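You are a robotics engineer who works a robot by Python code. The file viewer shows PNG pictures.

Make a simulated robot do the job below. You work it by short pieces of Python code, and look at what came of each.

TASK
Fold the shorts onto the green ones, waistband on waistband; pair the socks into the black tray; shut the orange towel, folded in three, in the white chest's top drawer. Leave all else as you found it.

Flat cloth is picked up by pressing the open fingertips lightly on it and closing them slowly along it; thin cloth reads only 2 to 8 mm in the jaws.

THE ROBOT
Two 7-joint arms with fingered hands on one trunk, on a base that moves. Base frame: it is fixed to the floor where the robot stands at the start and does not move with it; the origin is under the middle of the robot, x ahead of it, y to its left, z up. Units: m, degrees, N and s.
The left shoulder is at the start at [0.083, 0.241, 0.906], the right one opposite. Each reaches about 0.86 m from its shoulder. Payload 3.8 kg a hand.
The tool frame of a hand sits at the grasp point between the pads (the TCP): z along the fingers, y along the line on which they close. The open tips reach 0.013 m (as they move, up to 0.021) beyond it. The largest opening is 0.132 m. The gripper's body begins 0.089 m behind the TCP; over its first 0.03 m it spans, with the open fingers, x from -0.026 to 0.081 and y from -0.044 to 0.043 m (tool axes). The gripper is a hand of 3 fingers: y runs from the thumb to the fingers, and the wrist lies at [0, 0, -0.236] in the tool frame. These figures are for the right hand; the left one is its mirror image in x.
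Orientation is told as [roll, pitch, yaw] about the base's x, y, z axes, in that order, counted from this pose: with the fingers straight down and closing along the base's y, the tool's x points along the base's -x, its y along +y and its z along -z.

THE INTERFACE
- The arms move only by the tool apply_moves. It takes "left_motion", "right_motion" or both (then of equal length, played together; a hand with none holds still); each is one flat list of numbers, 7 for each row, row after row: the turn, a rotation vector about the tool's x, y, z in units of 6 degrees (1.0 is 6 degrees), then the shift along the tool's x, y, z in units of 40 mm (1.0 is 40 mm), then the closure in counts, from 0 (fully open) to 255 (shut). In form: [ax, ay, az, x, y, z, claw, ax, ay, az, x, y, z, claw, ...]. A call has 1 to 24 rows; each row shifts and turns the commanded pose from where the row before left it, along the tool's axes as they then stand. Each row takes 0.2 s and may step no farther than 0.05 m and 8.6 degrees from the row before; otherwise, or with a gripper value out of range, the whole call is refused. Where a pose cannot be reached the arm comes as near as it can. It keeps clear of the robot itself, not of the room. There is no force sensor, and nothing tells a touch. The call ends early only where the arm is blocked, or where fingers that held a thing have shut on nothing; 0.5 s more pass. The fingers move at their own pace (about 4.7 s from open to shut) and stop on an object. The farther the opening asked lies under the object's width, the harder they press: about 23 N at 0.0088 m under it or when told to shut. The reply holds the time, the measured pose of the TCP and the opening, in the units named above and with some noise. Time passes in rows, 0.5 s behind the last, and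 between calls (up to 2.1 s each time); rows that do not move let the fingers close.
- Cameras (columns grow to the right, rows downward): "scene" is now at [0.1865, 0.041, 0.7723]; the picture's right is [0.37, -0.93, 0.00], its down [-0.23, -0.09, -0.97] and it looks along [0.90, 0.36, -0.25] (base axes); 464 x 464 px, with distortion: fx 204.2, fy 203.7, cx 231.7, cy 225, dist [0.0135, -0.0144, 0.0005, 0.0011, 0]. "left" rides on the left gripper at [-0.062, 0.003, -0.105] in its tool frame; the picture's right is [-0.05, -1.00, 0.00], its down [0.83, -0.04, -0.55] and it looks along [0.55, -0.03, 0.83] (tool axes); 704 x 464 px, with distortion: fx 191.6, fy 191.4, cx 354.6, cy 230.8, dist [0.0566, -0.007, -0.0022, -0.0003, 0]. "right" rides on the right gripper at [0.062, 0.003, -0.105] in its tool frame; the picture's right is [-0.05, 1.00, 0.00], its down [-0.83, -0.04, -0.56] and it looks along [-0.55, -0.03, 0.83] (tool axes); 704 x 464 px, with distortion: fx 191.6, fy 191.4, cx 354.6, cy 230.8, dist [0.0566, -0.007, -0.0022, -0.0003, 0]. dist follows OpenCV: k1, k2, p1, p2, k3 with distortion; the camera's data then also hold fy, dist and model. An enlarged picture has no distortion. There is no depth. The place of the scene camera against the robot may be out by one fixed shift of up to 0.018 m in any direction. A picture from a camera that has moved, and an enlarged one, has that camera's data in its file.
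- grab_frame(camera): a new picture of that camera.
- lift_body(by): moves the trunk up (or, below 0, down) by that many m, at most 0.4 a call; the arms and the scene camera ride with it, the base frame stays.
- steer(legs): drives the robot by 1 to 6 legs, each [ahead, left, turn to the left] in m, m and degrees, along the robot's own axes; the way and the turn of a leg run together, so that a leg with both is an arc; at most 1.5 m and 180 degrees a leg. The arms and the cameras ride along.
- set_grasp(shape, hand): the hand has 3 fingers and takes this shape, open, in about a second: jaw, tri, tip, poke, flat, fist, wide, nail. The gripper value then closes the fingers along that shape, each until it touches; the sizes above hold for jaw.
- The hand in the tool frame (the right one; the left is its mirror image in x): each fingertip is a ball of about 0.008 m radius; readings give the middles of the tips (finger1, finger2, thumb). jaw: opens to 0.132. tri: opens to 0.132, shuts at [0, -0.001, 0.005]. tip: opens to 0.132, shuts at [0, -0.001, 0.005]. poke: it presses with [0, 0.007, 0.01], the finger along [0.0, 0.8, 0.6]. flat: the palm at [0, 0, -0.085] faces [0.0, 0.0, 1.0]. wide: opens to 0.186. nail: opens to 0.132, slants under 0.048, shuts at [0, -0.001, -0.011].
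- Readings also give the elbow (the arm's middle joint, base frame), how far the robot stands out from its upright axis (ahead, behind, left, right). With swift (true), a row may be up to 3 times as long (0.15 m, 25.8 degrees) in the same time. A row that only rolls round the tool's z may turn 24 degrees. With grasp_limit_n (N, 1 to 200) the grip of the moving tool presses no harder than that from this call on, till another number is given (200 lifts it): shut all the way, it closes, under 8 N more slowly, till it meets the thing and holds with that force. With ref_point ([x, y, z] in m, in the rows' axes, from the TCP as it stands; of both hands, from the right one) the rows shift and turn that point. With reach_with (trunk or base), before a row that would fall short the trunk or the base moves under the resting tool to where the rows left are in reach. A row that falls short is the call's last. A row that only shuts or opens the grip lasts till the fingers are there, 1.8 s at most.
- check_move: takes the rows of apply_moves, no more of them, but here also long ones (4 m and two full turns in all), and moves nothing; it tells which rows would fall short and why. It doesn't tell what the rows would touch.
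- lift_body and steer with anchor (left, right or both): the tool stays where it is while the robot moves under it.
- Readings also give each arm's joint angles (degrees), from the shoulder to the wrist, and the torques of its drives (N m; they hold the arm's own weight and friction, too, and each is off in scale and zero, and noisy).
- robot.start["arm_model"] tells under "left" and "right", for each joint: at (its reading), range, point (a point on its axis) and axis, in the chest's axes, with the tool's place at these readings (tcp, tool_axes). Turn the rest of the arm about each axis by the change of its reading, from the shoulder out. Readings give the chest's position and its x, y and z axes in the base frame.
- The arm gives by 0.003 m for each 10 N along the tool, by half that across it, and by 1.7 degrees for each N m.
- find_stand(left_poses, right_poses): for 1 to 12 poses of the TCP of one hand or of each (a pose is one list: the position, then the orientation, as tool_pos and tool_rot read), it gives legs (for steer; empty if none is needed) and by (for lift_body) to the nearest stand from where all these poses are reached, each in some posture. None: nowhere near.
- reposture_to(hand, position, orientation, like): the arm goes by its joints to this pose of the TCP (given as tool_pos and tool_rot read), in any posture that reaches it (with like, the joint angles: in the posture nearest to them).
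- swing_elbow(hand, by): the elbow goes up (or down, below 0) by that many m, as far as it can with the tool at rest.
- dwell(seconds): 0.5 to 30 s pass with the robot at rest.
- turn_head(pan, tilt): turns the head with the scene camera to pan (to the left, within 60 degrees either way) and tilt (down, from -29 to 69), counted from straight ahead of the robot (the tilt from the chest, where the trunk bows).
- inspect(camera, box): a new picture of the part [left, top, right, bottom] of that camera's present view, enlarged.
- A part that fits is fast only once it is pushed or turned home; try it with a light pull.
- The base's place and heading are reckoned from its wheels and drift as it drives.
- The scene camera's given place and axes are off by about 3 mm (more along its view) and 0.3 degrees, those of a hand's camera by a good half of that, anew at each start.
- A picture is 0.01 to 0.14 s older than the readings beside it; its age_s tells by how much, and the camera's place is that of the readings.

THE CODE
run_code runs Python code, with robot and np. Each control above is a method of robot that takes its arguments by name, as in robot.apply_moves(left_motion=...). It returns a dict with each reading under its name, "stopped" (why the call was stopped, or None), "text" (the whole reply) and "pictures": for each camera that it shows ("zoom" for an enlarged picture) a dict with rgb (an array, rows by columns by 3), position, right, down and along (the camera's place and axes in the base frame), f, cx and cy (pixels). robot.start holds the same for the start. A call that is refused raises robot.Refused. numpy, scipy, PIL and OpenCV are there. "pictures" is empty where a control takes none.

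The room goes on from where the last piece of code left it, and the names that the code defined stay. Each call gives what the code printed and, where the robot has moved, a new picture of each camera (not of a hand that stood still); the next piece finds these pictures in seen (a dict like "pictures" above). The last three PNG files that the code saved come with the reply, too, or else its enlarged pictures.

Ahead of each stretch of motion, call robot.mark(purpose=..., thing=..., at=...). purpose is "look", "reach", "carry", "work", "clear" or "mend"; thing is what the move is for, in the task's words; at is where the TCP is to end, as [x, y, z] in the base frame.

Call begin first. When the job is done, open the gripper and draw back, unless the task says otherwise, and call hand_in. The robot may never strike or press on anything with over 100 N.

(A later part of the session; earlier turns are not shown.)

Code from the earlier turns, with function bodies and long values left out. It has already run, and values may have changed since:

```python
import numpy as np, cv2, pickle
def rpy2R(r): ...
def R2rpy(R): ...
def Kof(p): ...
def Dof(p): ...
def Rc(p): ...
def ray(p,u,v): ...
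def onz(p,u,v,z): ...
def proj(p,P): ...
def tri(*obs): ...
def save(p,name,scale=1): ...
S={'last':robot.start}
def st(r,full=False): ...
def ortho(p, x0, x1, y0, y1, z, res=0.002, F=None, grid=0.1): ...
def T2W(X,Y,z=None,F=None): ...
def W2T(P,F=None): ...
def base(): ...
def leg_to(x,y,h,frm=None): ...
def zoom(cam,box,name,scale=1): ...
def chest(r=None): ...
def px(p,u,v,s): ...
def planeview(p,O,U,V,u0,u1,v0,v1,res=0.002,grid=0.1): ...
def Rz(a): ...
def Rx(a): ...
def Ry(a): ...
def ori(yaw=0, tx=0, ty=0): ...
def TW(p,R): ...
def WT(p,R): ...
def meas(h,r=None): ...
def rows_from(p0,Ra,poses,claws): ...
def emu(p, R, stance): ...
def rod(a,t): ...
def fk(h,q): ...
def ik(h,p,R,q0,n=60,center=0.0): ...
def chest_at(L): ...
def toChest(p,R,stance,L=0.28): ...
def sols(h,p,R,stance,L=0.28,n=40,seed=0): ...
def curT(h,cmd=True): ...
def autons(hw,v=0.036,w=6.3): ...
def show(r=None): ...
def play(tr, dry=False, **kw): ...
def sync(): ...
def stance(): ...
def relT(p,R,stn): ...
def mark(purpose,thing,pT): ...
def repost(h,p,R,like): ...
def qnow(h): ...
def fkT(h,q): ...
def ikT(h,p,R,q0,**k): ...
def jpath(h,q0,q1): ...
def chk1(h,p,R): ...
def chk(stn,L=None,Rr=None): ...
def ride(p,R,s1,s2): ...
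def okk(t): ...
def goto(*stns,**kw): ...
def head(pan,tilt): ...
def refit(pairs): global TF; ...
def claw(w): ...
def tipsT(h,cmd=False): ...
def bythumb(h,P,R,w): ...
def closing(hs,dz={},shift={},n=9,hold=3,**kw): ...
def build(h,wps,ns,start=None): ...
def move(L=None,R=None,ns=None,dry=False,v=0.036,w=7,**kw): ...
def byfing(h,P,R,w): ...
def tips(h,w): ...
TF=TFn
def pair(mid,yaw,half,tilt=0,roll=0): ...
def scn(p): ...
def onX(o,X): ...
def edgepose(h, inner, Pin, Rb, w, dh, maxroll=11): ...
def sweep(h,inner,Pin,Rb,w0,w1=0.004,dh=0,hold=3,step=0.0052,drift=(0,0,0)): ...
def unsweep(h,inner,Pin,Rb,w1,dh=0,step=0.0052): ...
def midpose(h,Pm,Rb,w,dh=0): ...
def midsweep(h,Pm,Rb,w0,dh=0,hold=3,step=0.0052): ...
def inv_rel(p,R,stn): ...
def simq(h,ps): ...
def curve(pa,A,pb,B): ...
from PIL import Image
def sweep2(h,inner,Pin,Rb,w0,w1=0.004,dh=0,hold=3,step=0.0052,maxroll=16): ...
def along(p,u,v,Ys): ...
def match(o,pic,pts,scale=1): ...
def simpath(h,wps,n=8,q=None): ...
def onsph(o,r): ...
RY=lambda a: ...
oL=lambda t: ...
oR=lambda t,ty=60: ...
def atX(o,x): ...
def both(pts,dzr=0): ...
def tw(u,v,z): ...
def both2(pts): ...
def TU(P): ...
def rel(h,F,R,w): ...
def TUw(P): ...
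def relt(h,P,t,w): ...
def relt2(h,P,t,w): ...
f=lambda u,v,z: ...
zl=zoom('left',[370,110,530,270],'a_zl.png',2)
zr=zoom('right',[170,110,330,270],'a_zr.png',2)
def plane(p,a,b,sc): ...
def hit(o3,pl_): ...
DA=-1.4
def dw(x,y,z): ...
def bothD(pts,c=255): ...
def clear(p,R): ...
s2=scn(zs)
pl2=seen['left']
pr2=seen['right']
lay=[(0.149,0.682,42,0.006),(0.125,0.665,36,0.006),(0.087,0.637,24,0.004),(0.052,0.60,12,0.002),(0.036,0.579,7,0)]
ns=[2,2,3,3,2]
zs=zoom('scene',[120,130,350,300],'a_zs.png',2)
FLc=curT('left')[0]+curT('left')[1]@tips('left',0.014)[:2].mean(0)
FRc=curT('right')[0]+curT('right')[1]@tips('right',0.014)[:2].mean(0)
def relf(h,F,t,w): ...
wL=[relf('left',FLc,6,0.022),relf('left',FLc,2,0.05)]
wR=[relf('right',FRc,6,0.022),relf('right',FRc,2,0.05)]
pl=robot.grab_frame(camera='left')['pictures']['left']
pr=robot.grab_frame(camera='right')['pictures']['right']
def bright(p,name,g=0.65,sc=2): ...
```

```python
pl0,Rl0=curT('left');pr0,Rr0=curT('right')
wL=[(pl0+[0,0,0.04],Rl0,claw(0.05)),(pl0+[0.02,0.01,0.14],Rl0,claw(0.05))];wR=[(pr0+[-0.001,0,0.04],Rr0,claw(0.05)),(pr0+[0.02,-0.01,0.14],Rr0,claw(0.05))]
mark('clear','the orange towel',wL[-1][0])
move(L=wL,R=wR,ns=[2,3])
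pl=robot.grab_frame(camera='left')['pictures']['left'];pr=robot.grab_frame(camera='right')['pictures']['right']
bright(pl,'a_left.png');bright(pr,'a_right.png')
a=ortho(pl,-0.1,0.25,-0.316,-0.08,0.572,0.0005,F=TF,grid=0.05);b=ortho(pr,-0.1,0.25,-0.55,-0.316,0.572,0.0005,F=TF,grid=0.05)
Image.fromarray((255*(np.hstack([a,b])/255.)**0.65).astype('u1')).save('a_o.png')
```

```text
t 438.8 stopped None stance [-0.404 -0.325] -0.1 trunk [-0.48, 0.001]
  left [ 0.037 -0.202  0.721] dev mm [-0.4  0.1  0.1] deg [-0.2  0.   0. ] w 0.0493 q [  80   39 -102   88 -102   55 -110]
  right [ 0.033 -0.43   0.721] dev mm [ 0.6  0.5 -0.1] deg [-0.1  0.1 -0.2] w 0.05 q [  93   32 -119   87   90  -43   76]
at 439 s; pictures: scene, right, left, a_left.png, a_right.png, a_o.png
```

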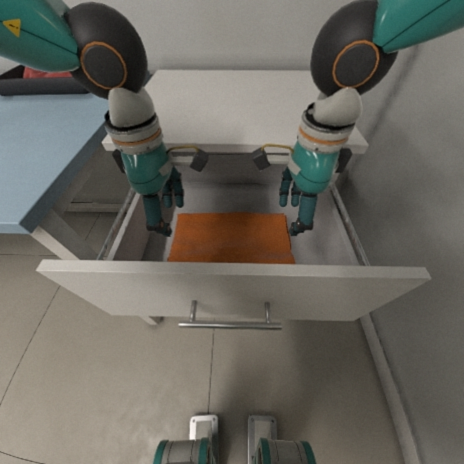

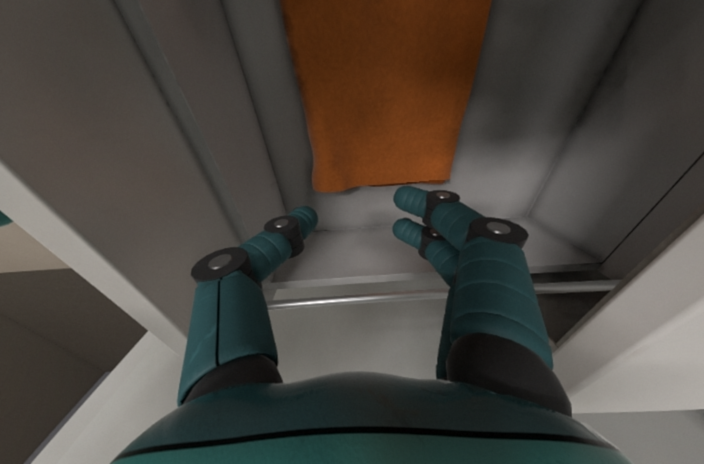

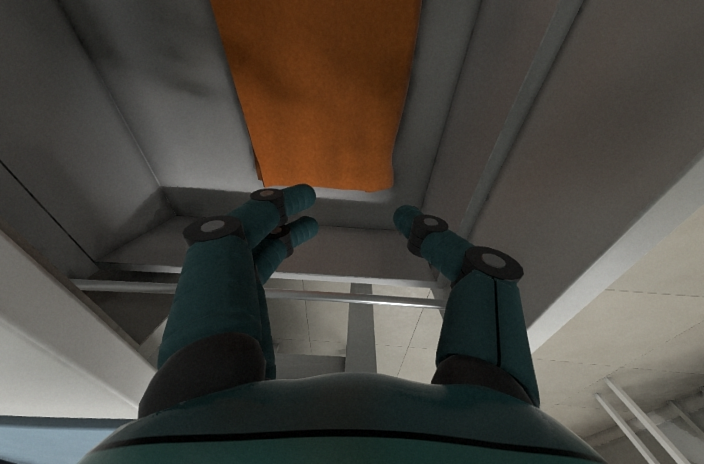

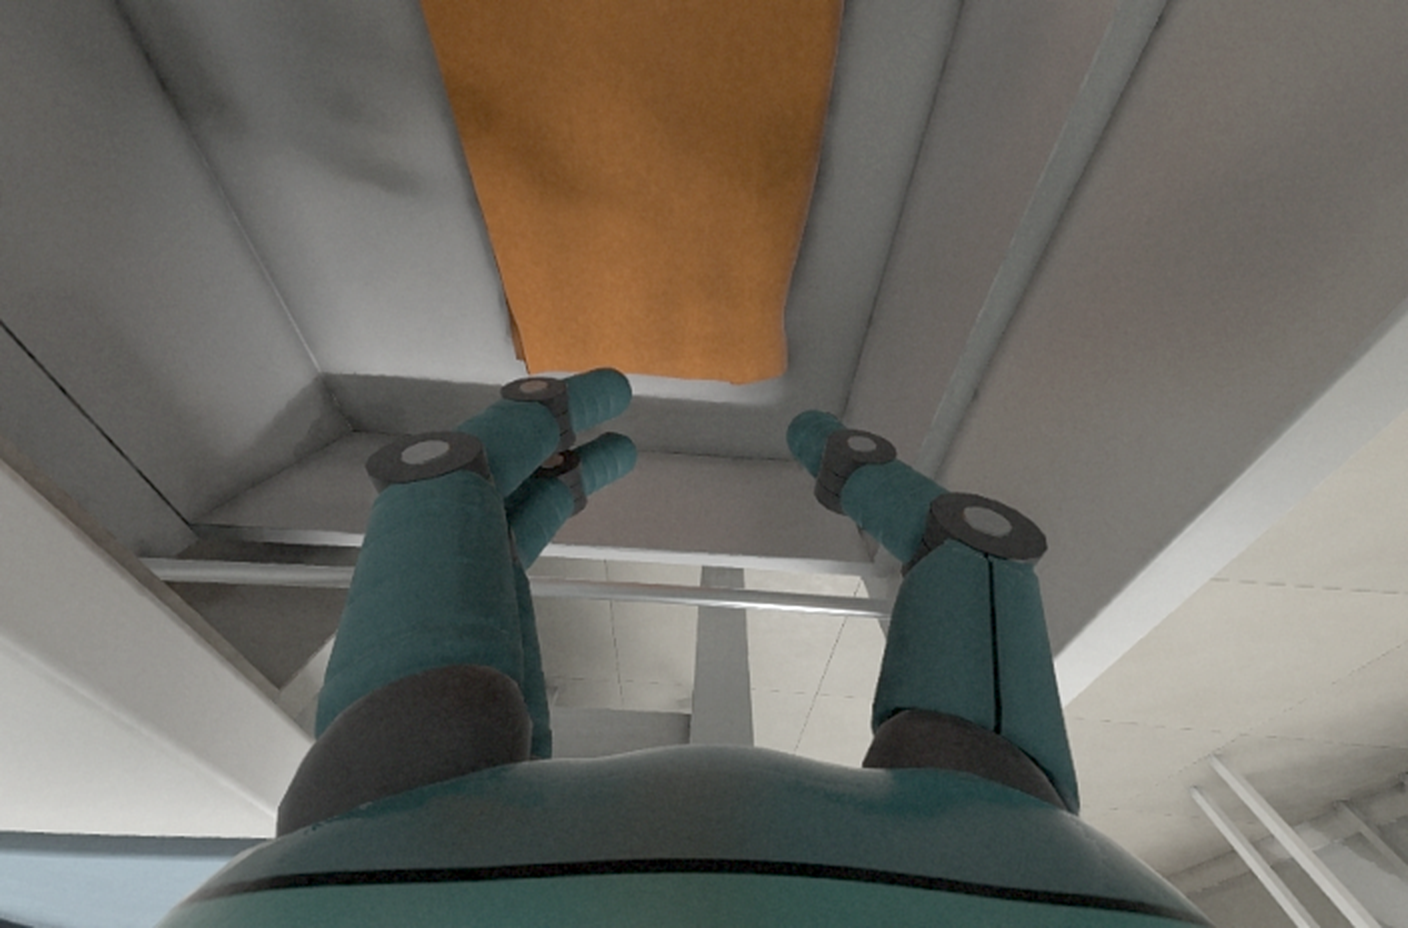

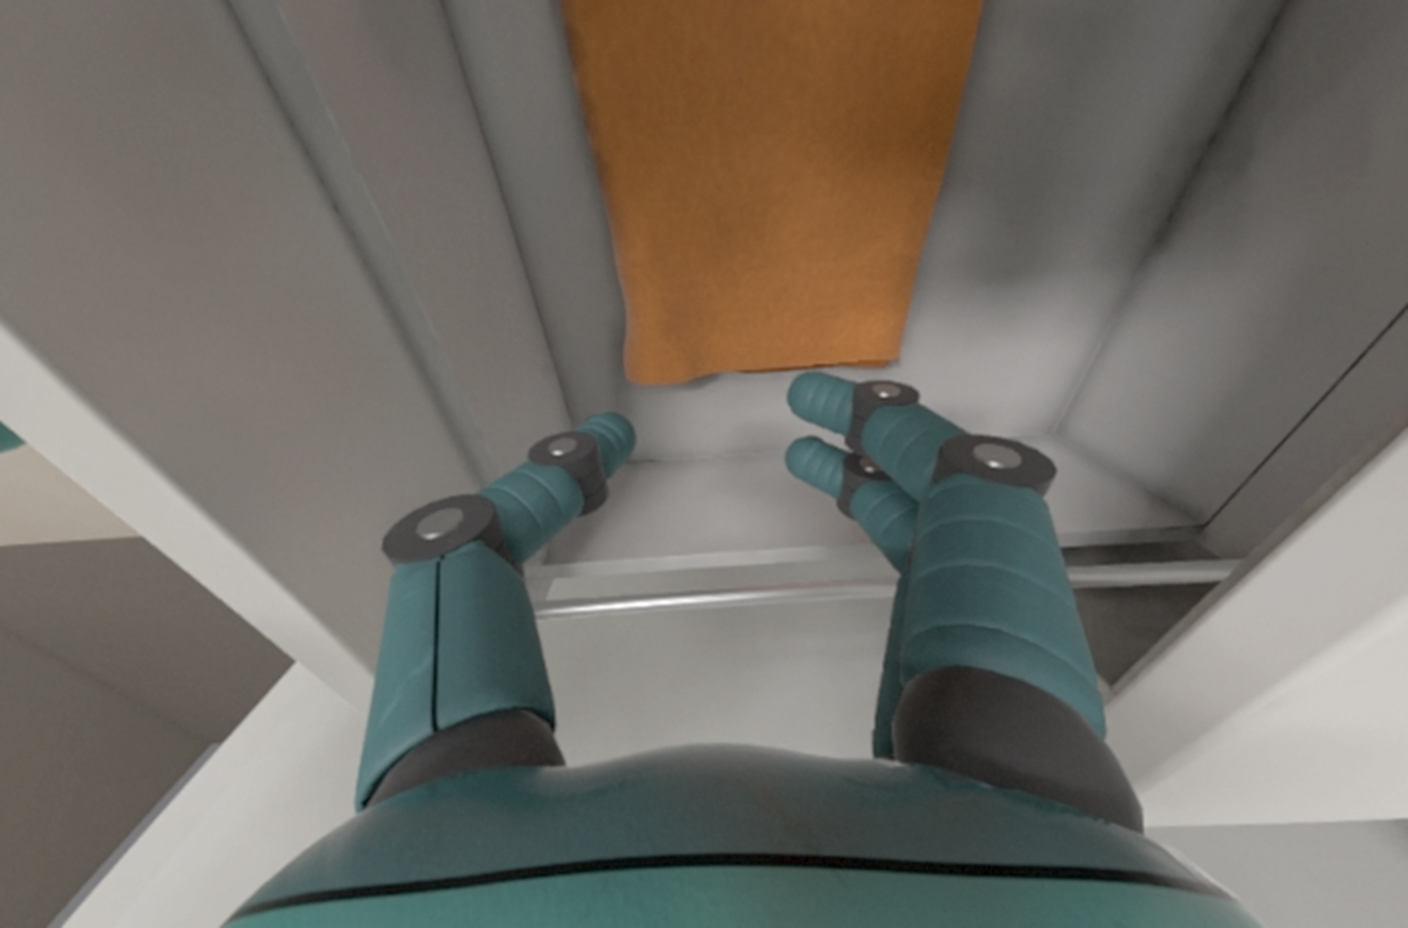

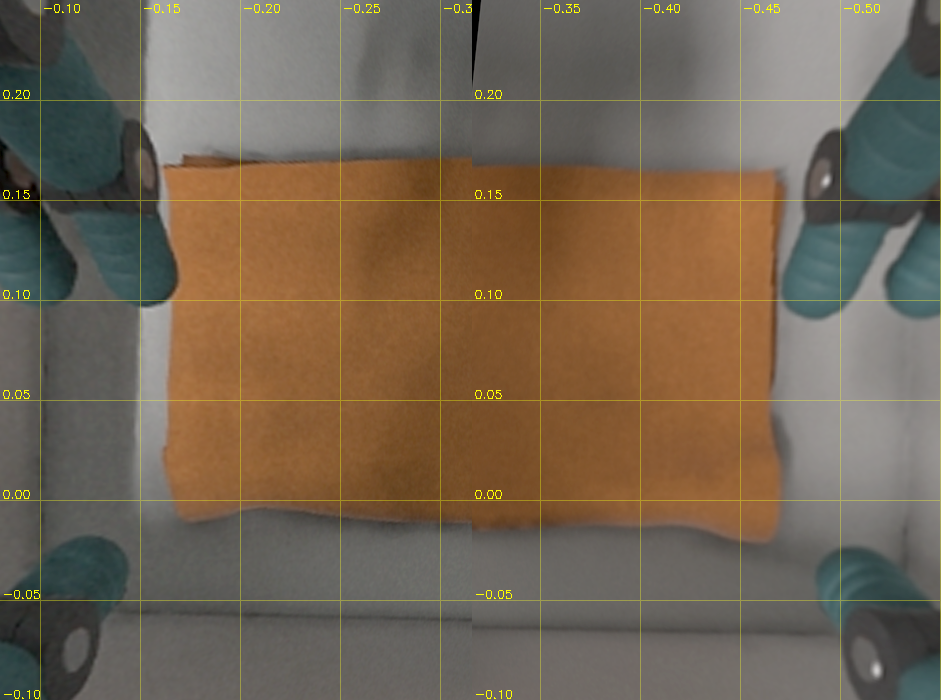

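```python
Rp=Rz(10)@ori(-90,62)
wR=[([0.015,-0.435,0.815],ori(-90,3),claw(0.03)),([-0.10,-0.43,0.815],ori(-90,4),255),([-0.143,-0.425,0.765],Rz(5)@ori(-90,24),255),([-0.135,-0.42,0.708],Rp,255)]
wL=[([0.03,-0.195,0.82],ori(-90,3),claw(0.06)),([0.015,-0.16,0.89],ori(-80,8),claw(0.08)),([0.0,-0.12,0.94],ori(-70,12),claw(0.10)),([-0.01,-0.09,0.97],ori(-60,15),claw(0.125))]
ns=[3,4,4,6]
move(L=wL,R=wR,ns=ns,dry=True)
push=[([x,-0.42-0.024*(x+0.115),0.708],Rp) for x in (-0.1,0.0,0.1,0.19)]
print(chk(stance(),None,[w[:2] for w in wR]+push))
for x in simpath('right',wR+push,5):print(x)
print([(p+R@[0,0,0.017]).round(3)[[0,2]].tolist() for p,R in build('right',wR,ns)[0]])
```

```text
rows [3, 4, 4, 6]
every row is in reach
every row is in reach
([100, 43, -112, 103, 87, -52, 80], 0.0)
([97, 45, -111, 127, 68, -58, 107], 0.0)
([79, 35, -116, 136, 25, -83, 129], 0.0)
([54, 25, -129, 115, -30, -105, 129], 0.0)
([48, 33, -117, 114, -35, -94, 120], 0.0)
([50, 37, -104, 106, -30, -77, 116], 0.0)
([53, 36, -95, 92, -25, -61, 114], 0.0)
([56, 31, -89, 74, -22, -46, 112], 0.0)
[[0.029, 0.735], [0.024, 0.777], [0.016, 0.798], [-0.004, 0.798], [-0.038, 0.798], [-0.074, 0.798], [-0.099, 0.798], [-0.113, 0.792], [-0.125, 0.779], [-0.134, 0.763], [-0.136, 0.749], [-0.134, 0.739], [-0.131, 0.729], [-0.128, 0.719], [-0.125, 0.71], [-0.122, 0.704], [-0.12, 0.7]]
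at 439 s; pictures: scene
```

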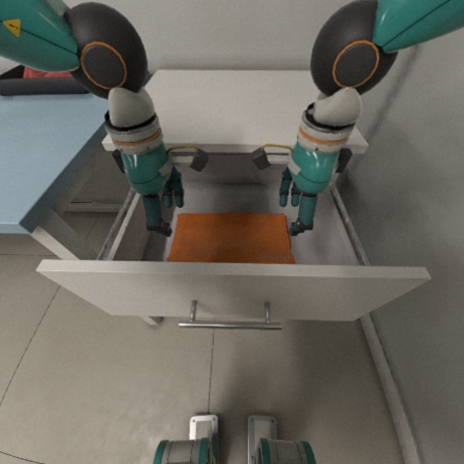

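```python
mark('reach',"the white chest's top drawer",wR[-1][0])
move(L=wL,R=wR,ns=ns)
print(tipsT('right'))
zs=zoom('scene',[140,170,400,350],'a_zs.png',2)
```

```text
t 442.7 stopped None stance [-0.404 -0.325] -0.1 trunk [-0.48, 0.001]
  left [-0.011 -0.089  0.97 ] dev mm [-1.1  0.8 -0.2] deg [-0.1  0.2  0.1] w 0.1221 q [100  81 -93 132 -99  68 -75]
  right [-0.135 -0.42   0.708] dev mm [-0.4  0.4  0.3] deg [ 0.  -0.1 -0.2] w 0.0 q [  56   23 -131  115  -27 -107  132]
[[-0.131 -0.406  0.709]
 [-0.127 -0.431  0.71 ]
 [-0.135 -0.42   0.703]]
at 443 s; pictures: scene, right, left, a_zs.png
```

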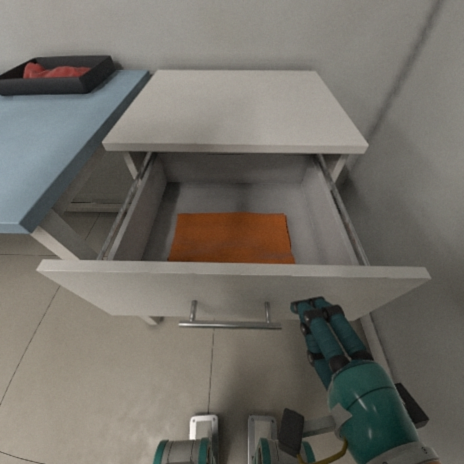

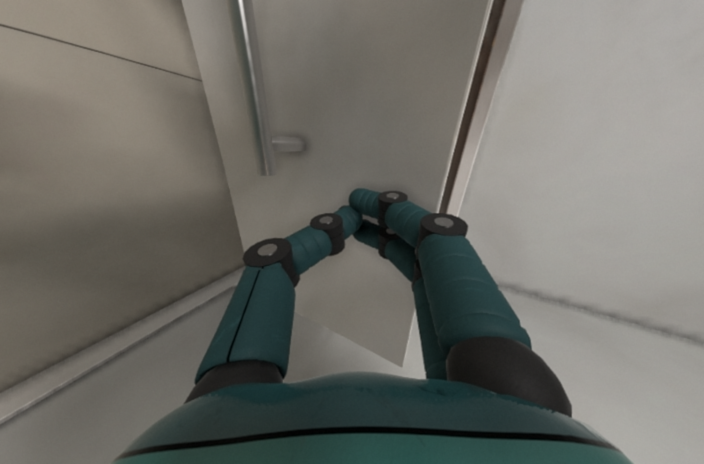

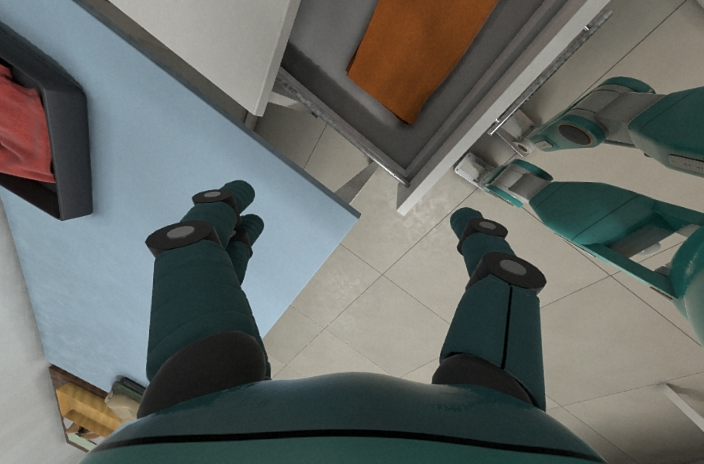

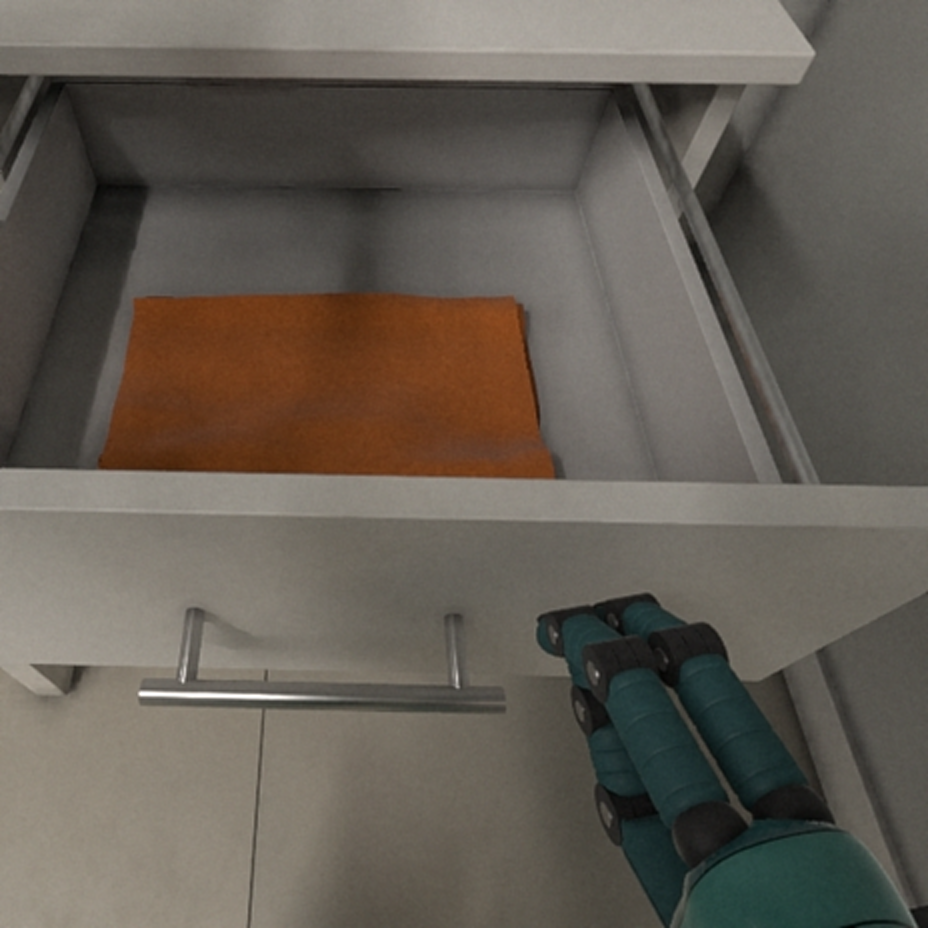

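```python
zl=robot.inspect(camera='left',box=[335,0,505,140])['pictures']['zoom'];bright(zl,'a_zl.png',0.6,1)
P=lambda x:[x,-0.42-0.024*(x+0.115),0.708]
mark('work',"the white chest's top drawer",P(0.18))
move(R=[(P(-0.108),Rp,255),(P(0.02),Rp,255),(P(0.155),Rp,255)],ns=[3,6,7])
print(S['last']['right_fingertips'],S['last']['right_joint torques'])
zs=zoom('scene',[90,90,390,290],'a_zs.png',2)
```

```text
t 446.2 stopped None stance [-0.404 -0.325] -0.1 trunk [-0.48, 0.001]
  left [-0.012 -0.089  0.97 ] dev mm [-1.7  0.9  0.4] deg [-0.   0.2 -0. ] w 0.1222 q [100  81 -93 132 -99  68 -75]
  right [ 0.147 -0.424  0.707] dev mm [-8.1  2.5 -1. ] deg [-0.1  0.4  0. ] w 0.0 q [  68   31 -112   83  -17  -58  129]
[[0.0118, 0.0011, 0.004], [-0.011, -0.0004, -0.0005], [-0.0004, -0.0077, 0.003]] [24.65, 8.69, 5.08, -3.16, -0.77, -1.0, -0.05]
at 446 s; pictures: scene, right, a_zl.png, a_zs.png
```

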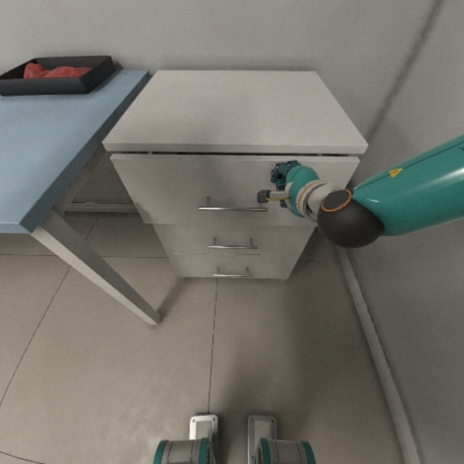

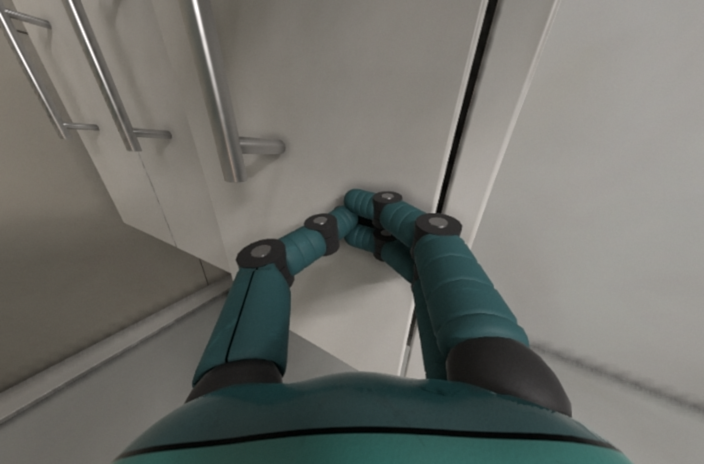

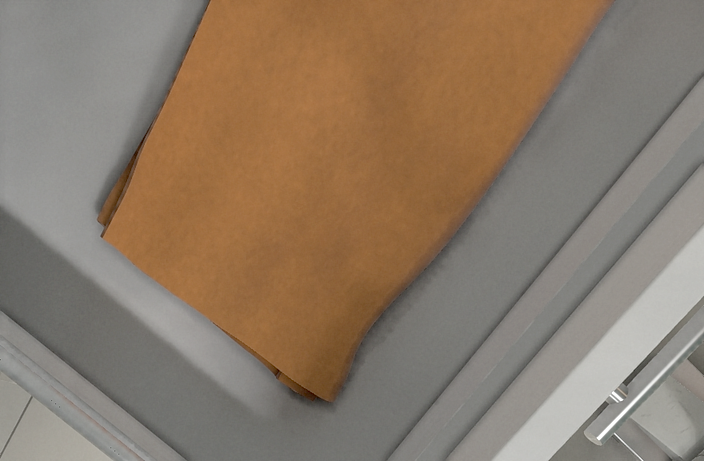

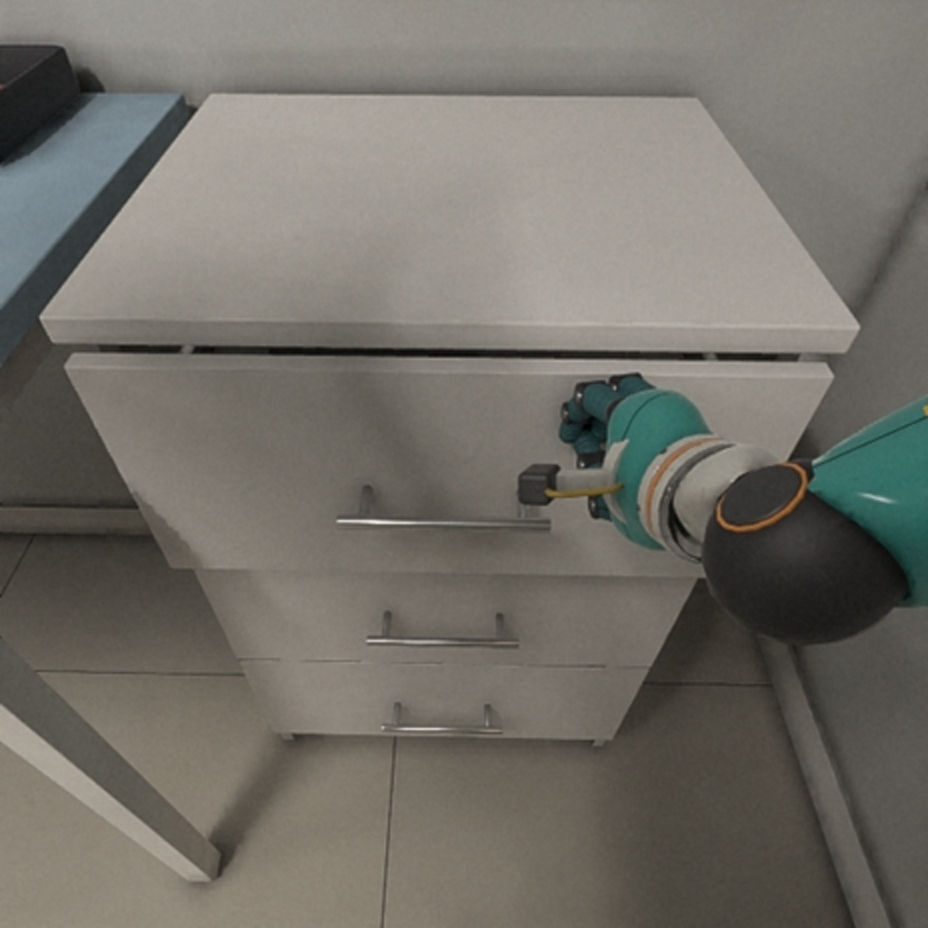

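```python
s2=scn(zs);print(W2T(onz(*px(s2,65,367,2),0.748)),W2T(onz(*px(s2,833,376,2),0.748)),W2T(onz(*px(s2,39,318,2),0.785)),W2T(onz(*px(s2,860,327,2),0.785)))
move(R=[(P(0.184),Rp,255)],ns=[4])
print(S['last']['right_fingertips'],S['last']['right_joint torques'])
zs=zoom('scene',[90,90,390,290],'a_zs.png',2)
```

```text
[ 0.182 -0.043  0.748] [ 0.168 -0.597  0.748] [ 0.184 -0.042  0.785] [ 0.169 -0.597  0.785]
t 447.4 stopped None stance [-0.404 -0.325] -0.1 trunk [-0.48, 0.001]
  left [-0.011 -0.089  0.97 ] dev mm [-1.4  0.9  0.3] deg [-0.   0.2 -0. ] w 0.1222 q [100  81 -93 132 -99  68 -75]
  right [ 0.178 -0.425  0.706] dev mm [-5.7  2.  -1.6] deg [-0.1  0.3 -0.1] w 0.002 q [  68   30 -110   76  -16  -52  129]
[[0.0118, 0.002, 0.0045], [-0.0119, -0.0005, -0.0001], [-0.0004, -0.0084, 0.0022]] [23.32, 7.27, 4.4, -2.29, -0.88, -1.06, -0.03]
at 447 s; pictures: scene, right, a_zs.png
```

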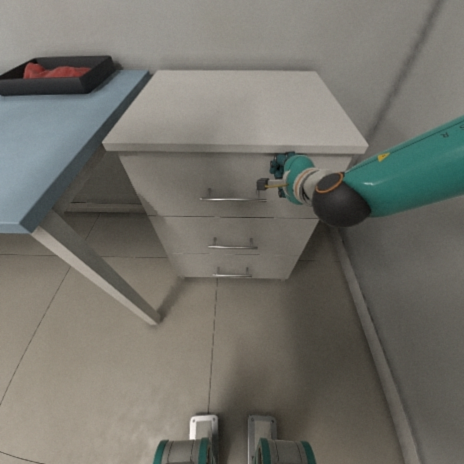

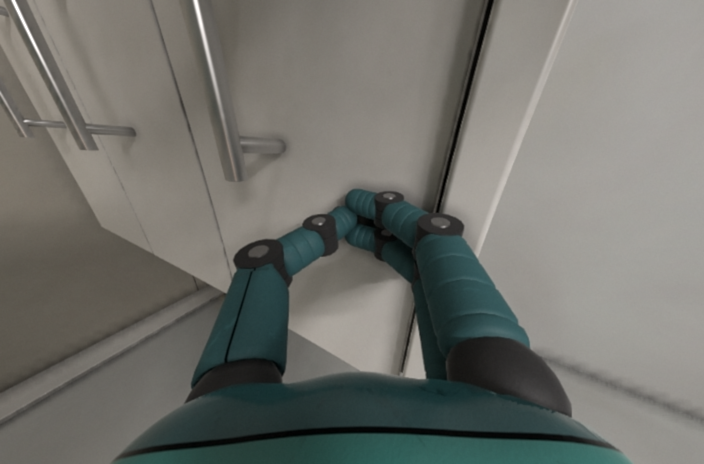

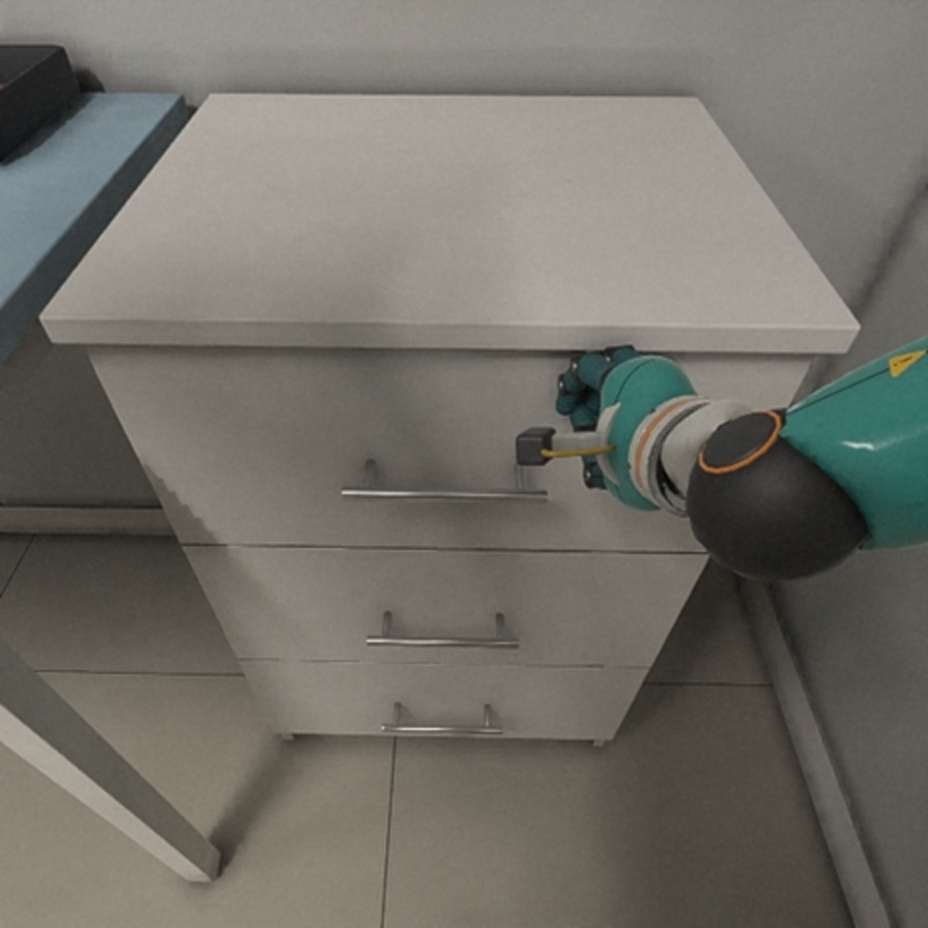

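```python
x0=WT(*meas('right'))[0][0]
move(R=[(P(0.188),Rp,255)],ns=[2])
print('moved mm',(WT(*meas('right'))[0][0]-x0)*1000,S['last']['right_fingertips'])
zs2=zoom('scene',[90,90,390,290],'a_zs.png',2)
```

```text
t 448.0 stopped None stance [-0.404 -0.324] -0.1 trunk [-0.48, 0.001]
  left [-0.012 -0.089  0.97 ] dev mm [-2.   0.8  0.4] deg [-0.   0.2 -0. ] w 0.1222 q [100  81 -93 132 -99  68 -75]
  right [ 0.179 -0.425  0.707] dev mm [-8.9  2.2 -1. ] deg [-0.1  0.4  0. ] w 0.002 q [  68   30 -110   76  -16  -52  129]
moved mm 0.8375352329852148 [[0.0112, 0.0015, 0.0037], [-0.0112, -0.0008, -0.0002], [-0.0004, -0.0084, 0.0022]]
at 448 s; pictures: scene, a_zs.png
```

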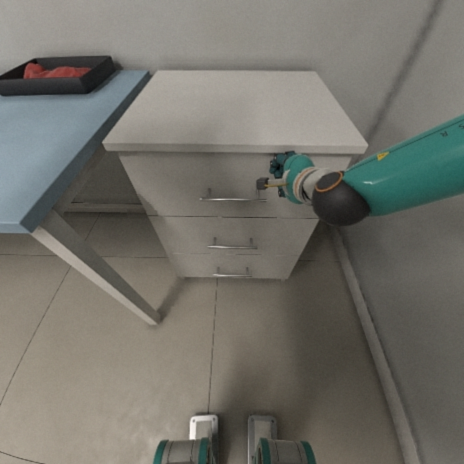

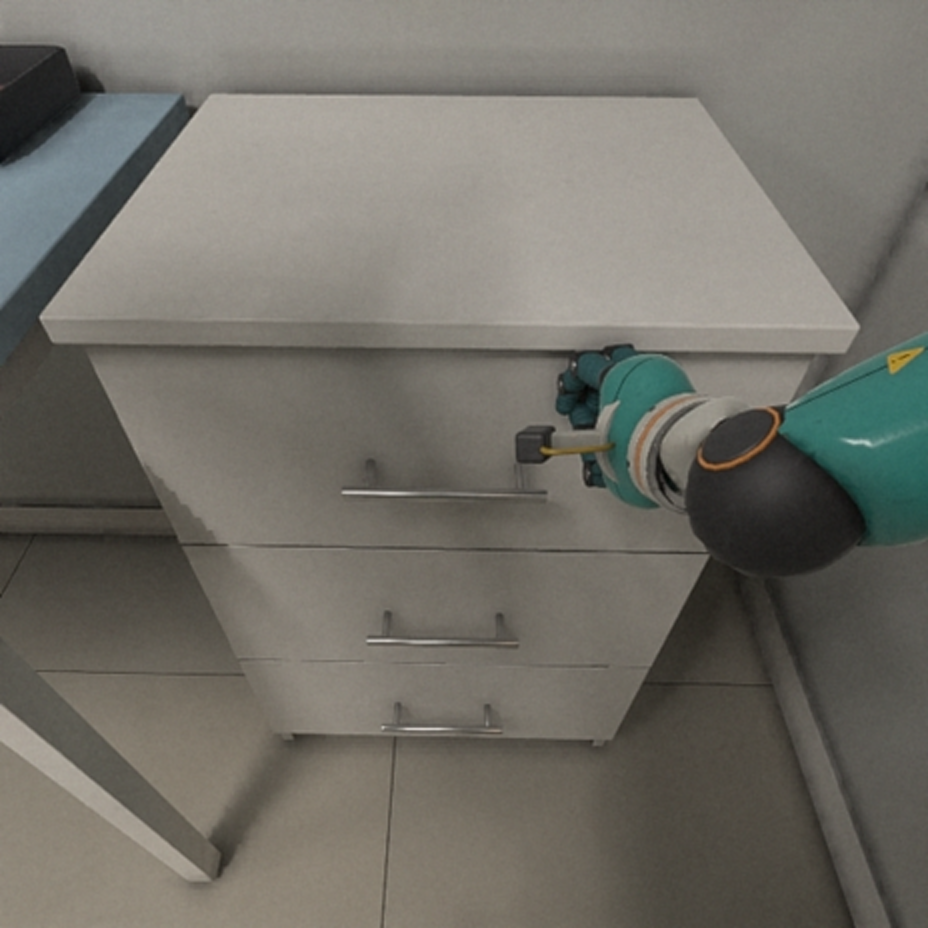

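```python
wR=[([0.14,-0.43,0.715],Rp,255),([0.06,-0.47,0.79],Rz(10)@ori(-90,48),claw(0.05)),([0.0,-0.52,0.90],Rz(15)@ori(-90,28),claw(0.125))]
mark('clear',"the white chest's top drawer",wR[-1][0])
move(R=wR,ns=[2,7,11],dry=True)
move(R=wR,ns=[2,7,11])
zs3=zoom('scene',[90,90,390,290],'a_zs.png',2)
head(48,24)
ps=robot.grab_frame(camera='scene')['pictures']['scene'];save(ps,'a_scene.png',2)
```

```text
rows [2, 7, 11]
every row is in reach
t 452.5 stopped None stance [-0.404 -0.325] -0.1 trunk [-0.48, 0.001]
  left [-0.011 -0.089  0.97 ] dev mm [-1.   0.7 -0.3] deg [-0.1  0.2 -0. ] w 0.1222 q [100  81 -94 132 -99  68 -75]
  right [-0.001 -0.519  0.9  ] dev mm [-0.6  0.7 -0.2] deg [-0.1  0.1  0.2] w 0.1233 q [ 109   70 -123  135   43  -47   93]
at 454 s; pictures: scene, right, a_zs.png, a_scene.png
```

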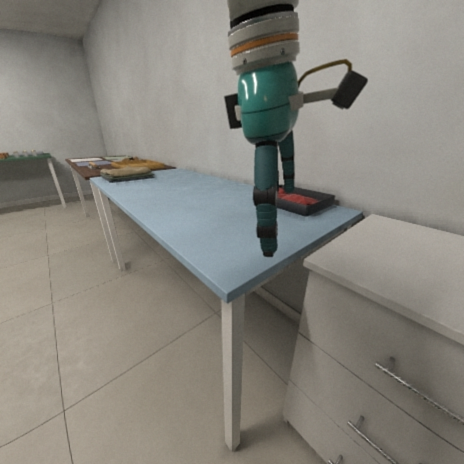

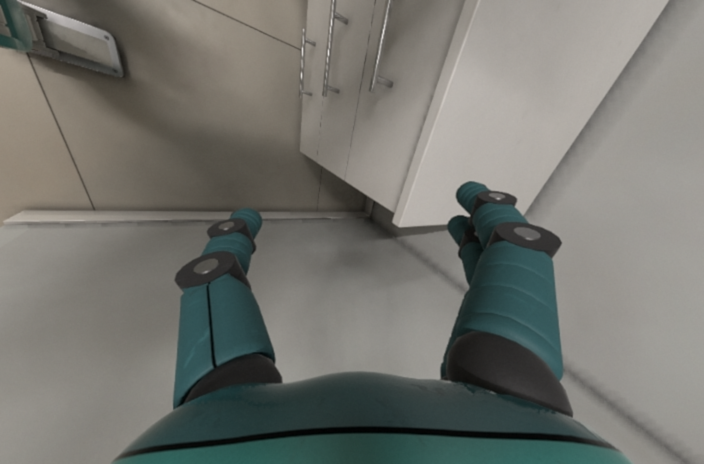

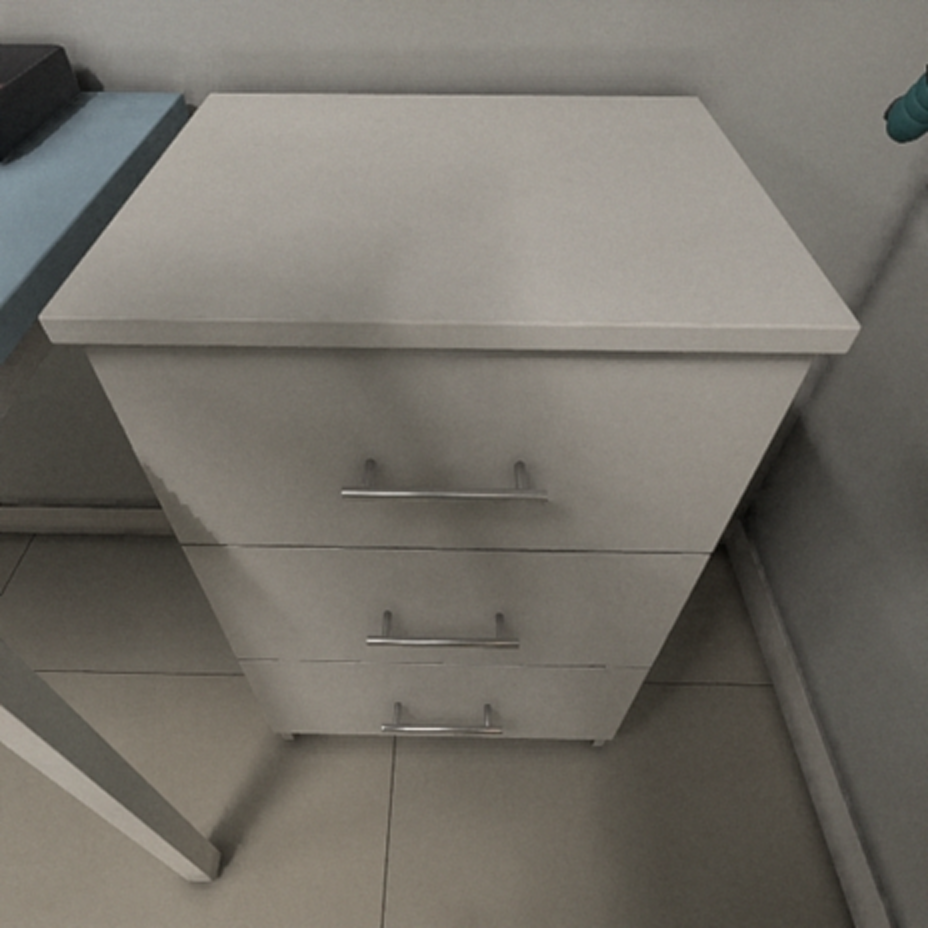

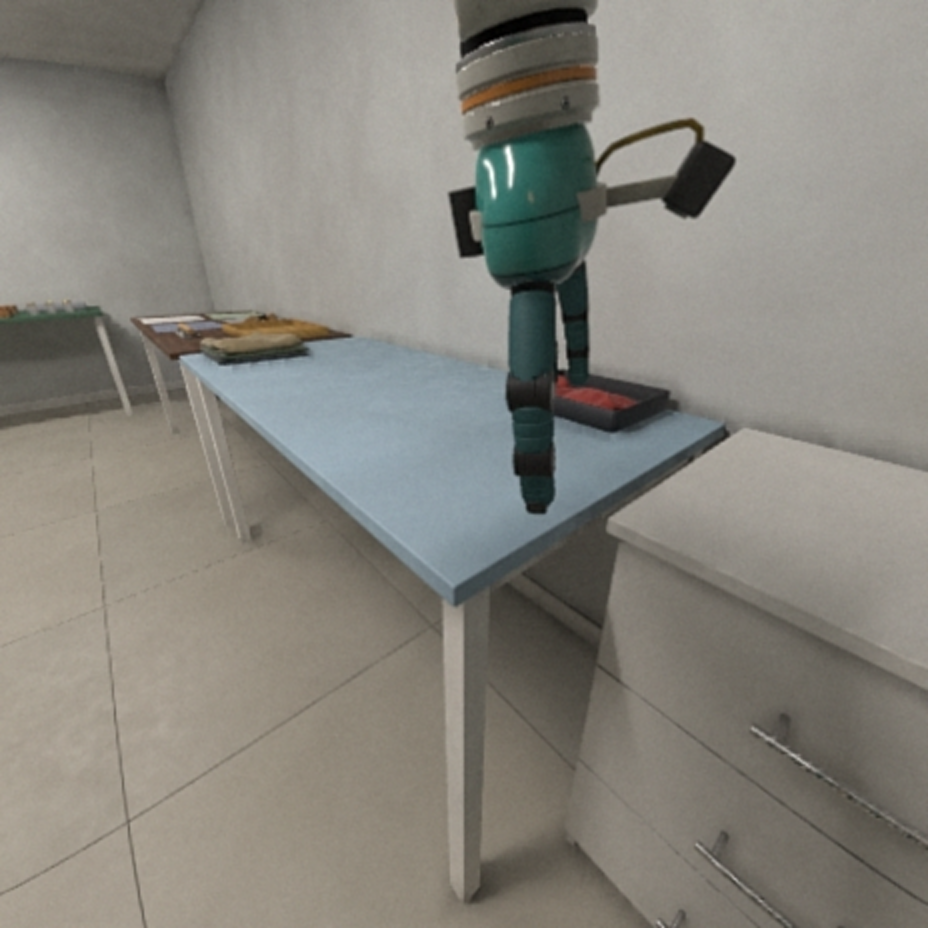

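Request:
hand_in()

```text
Handed in.
```

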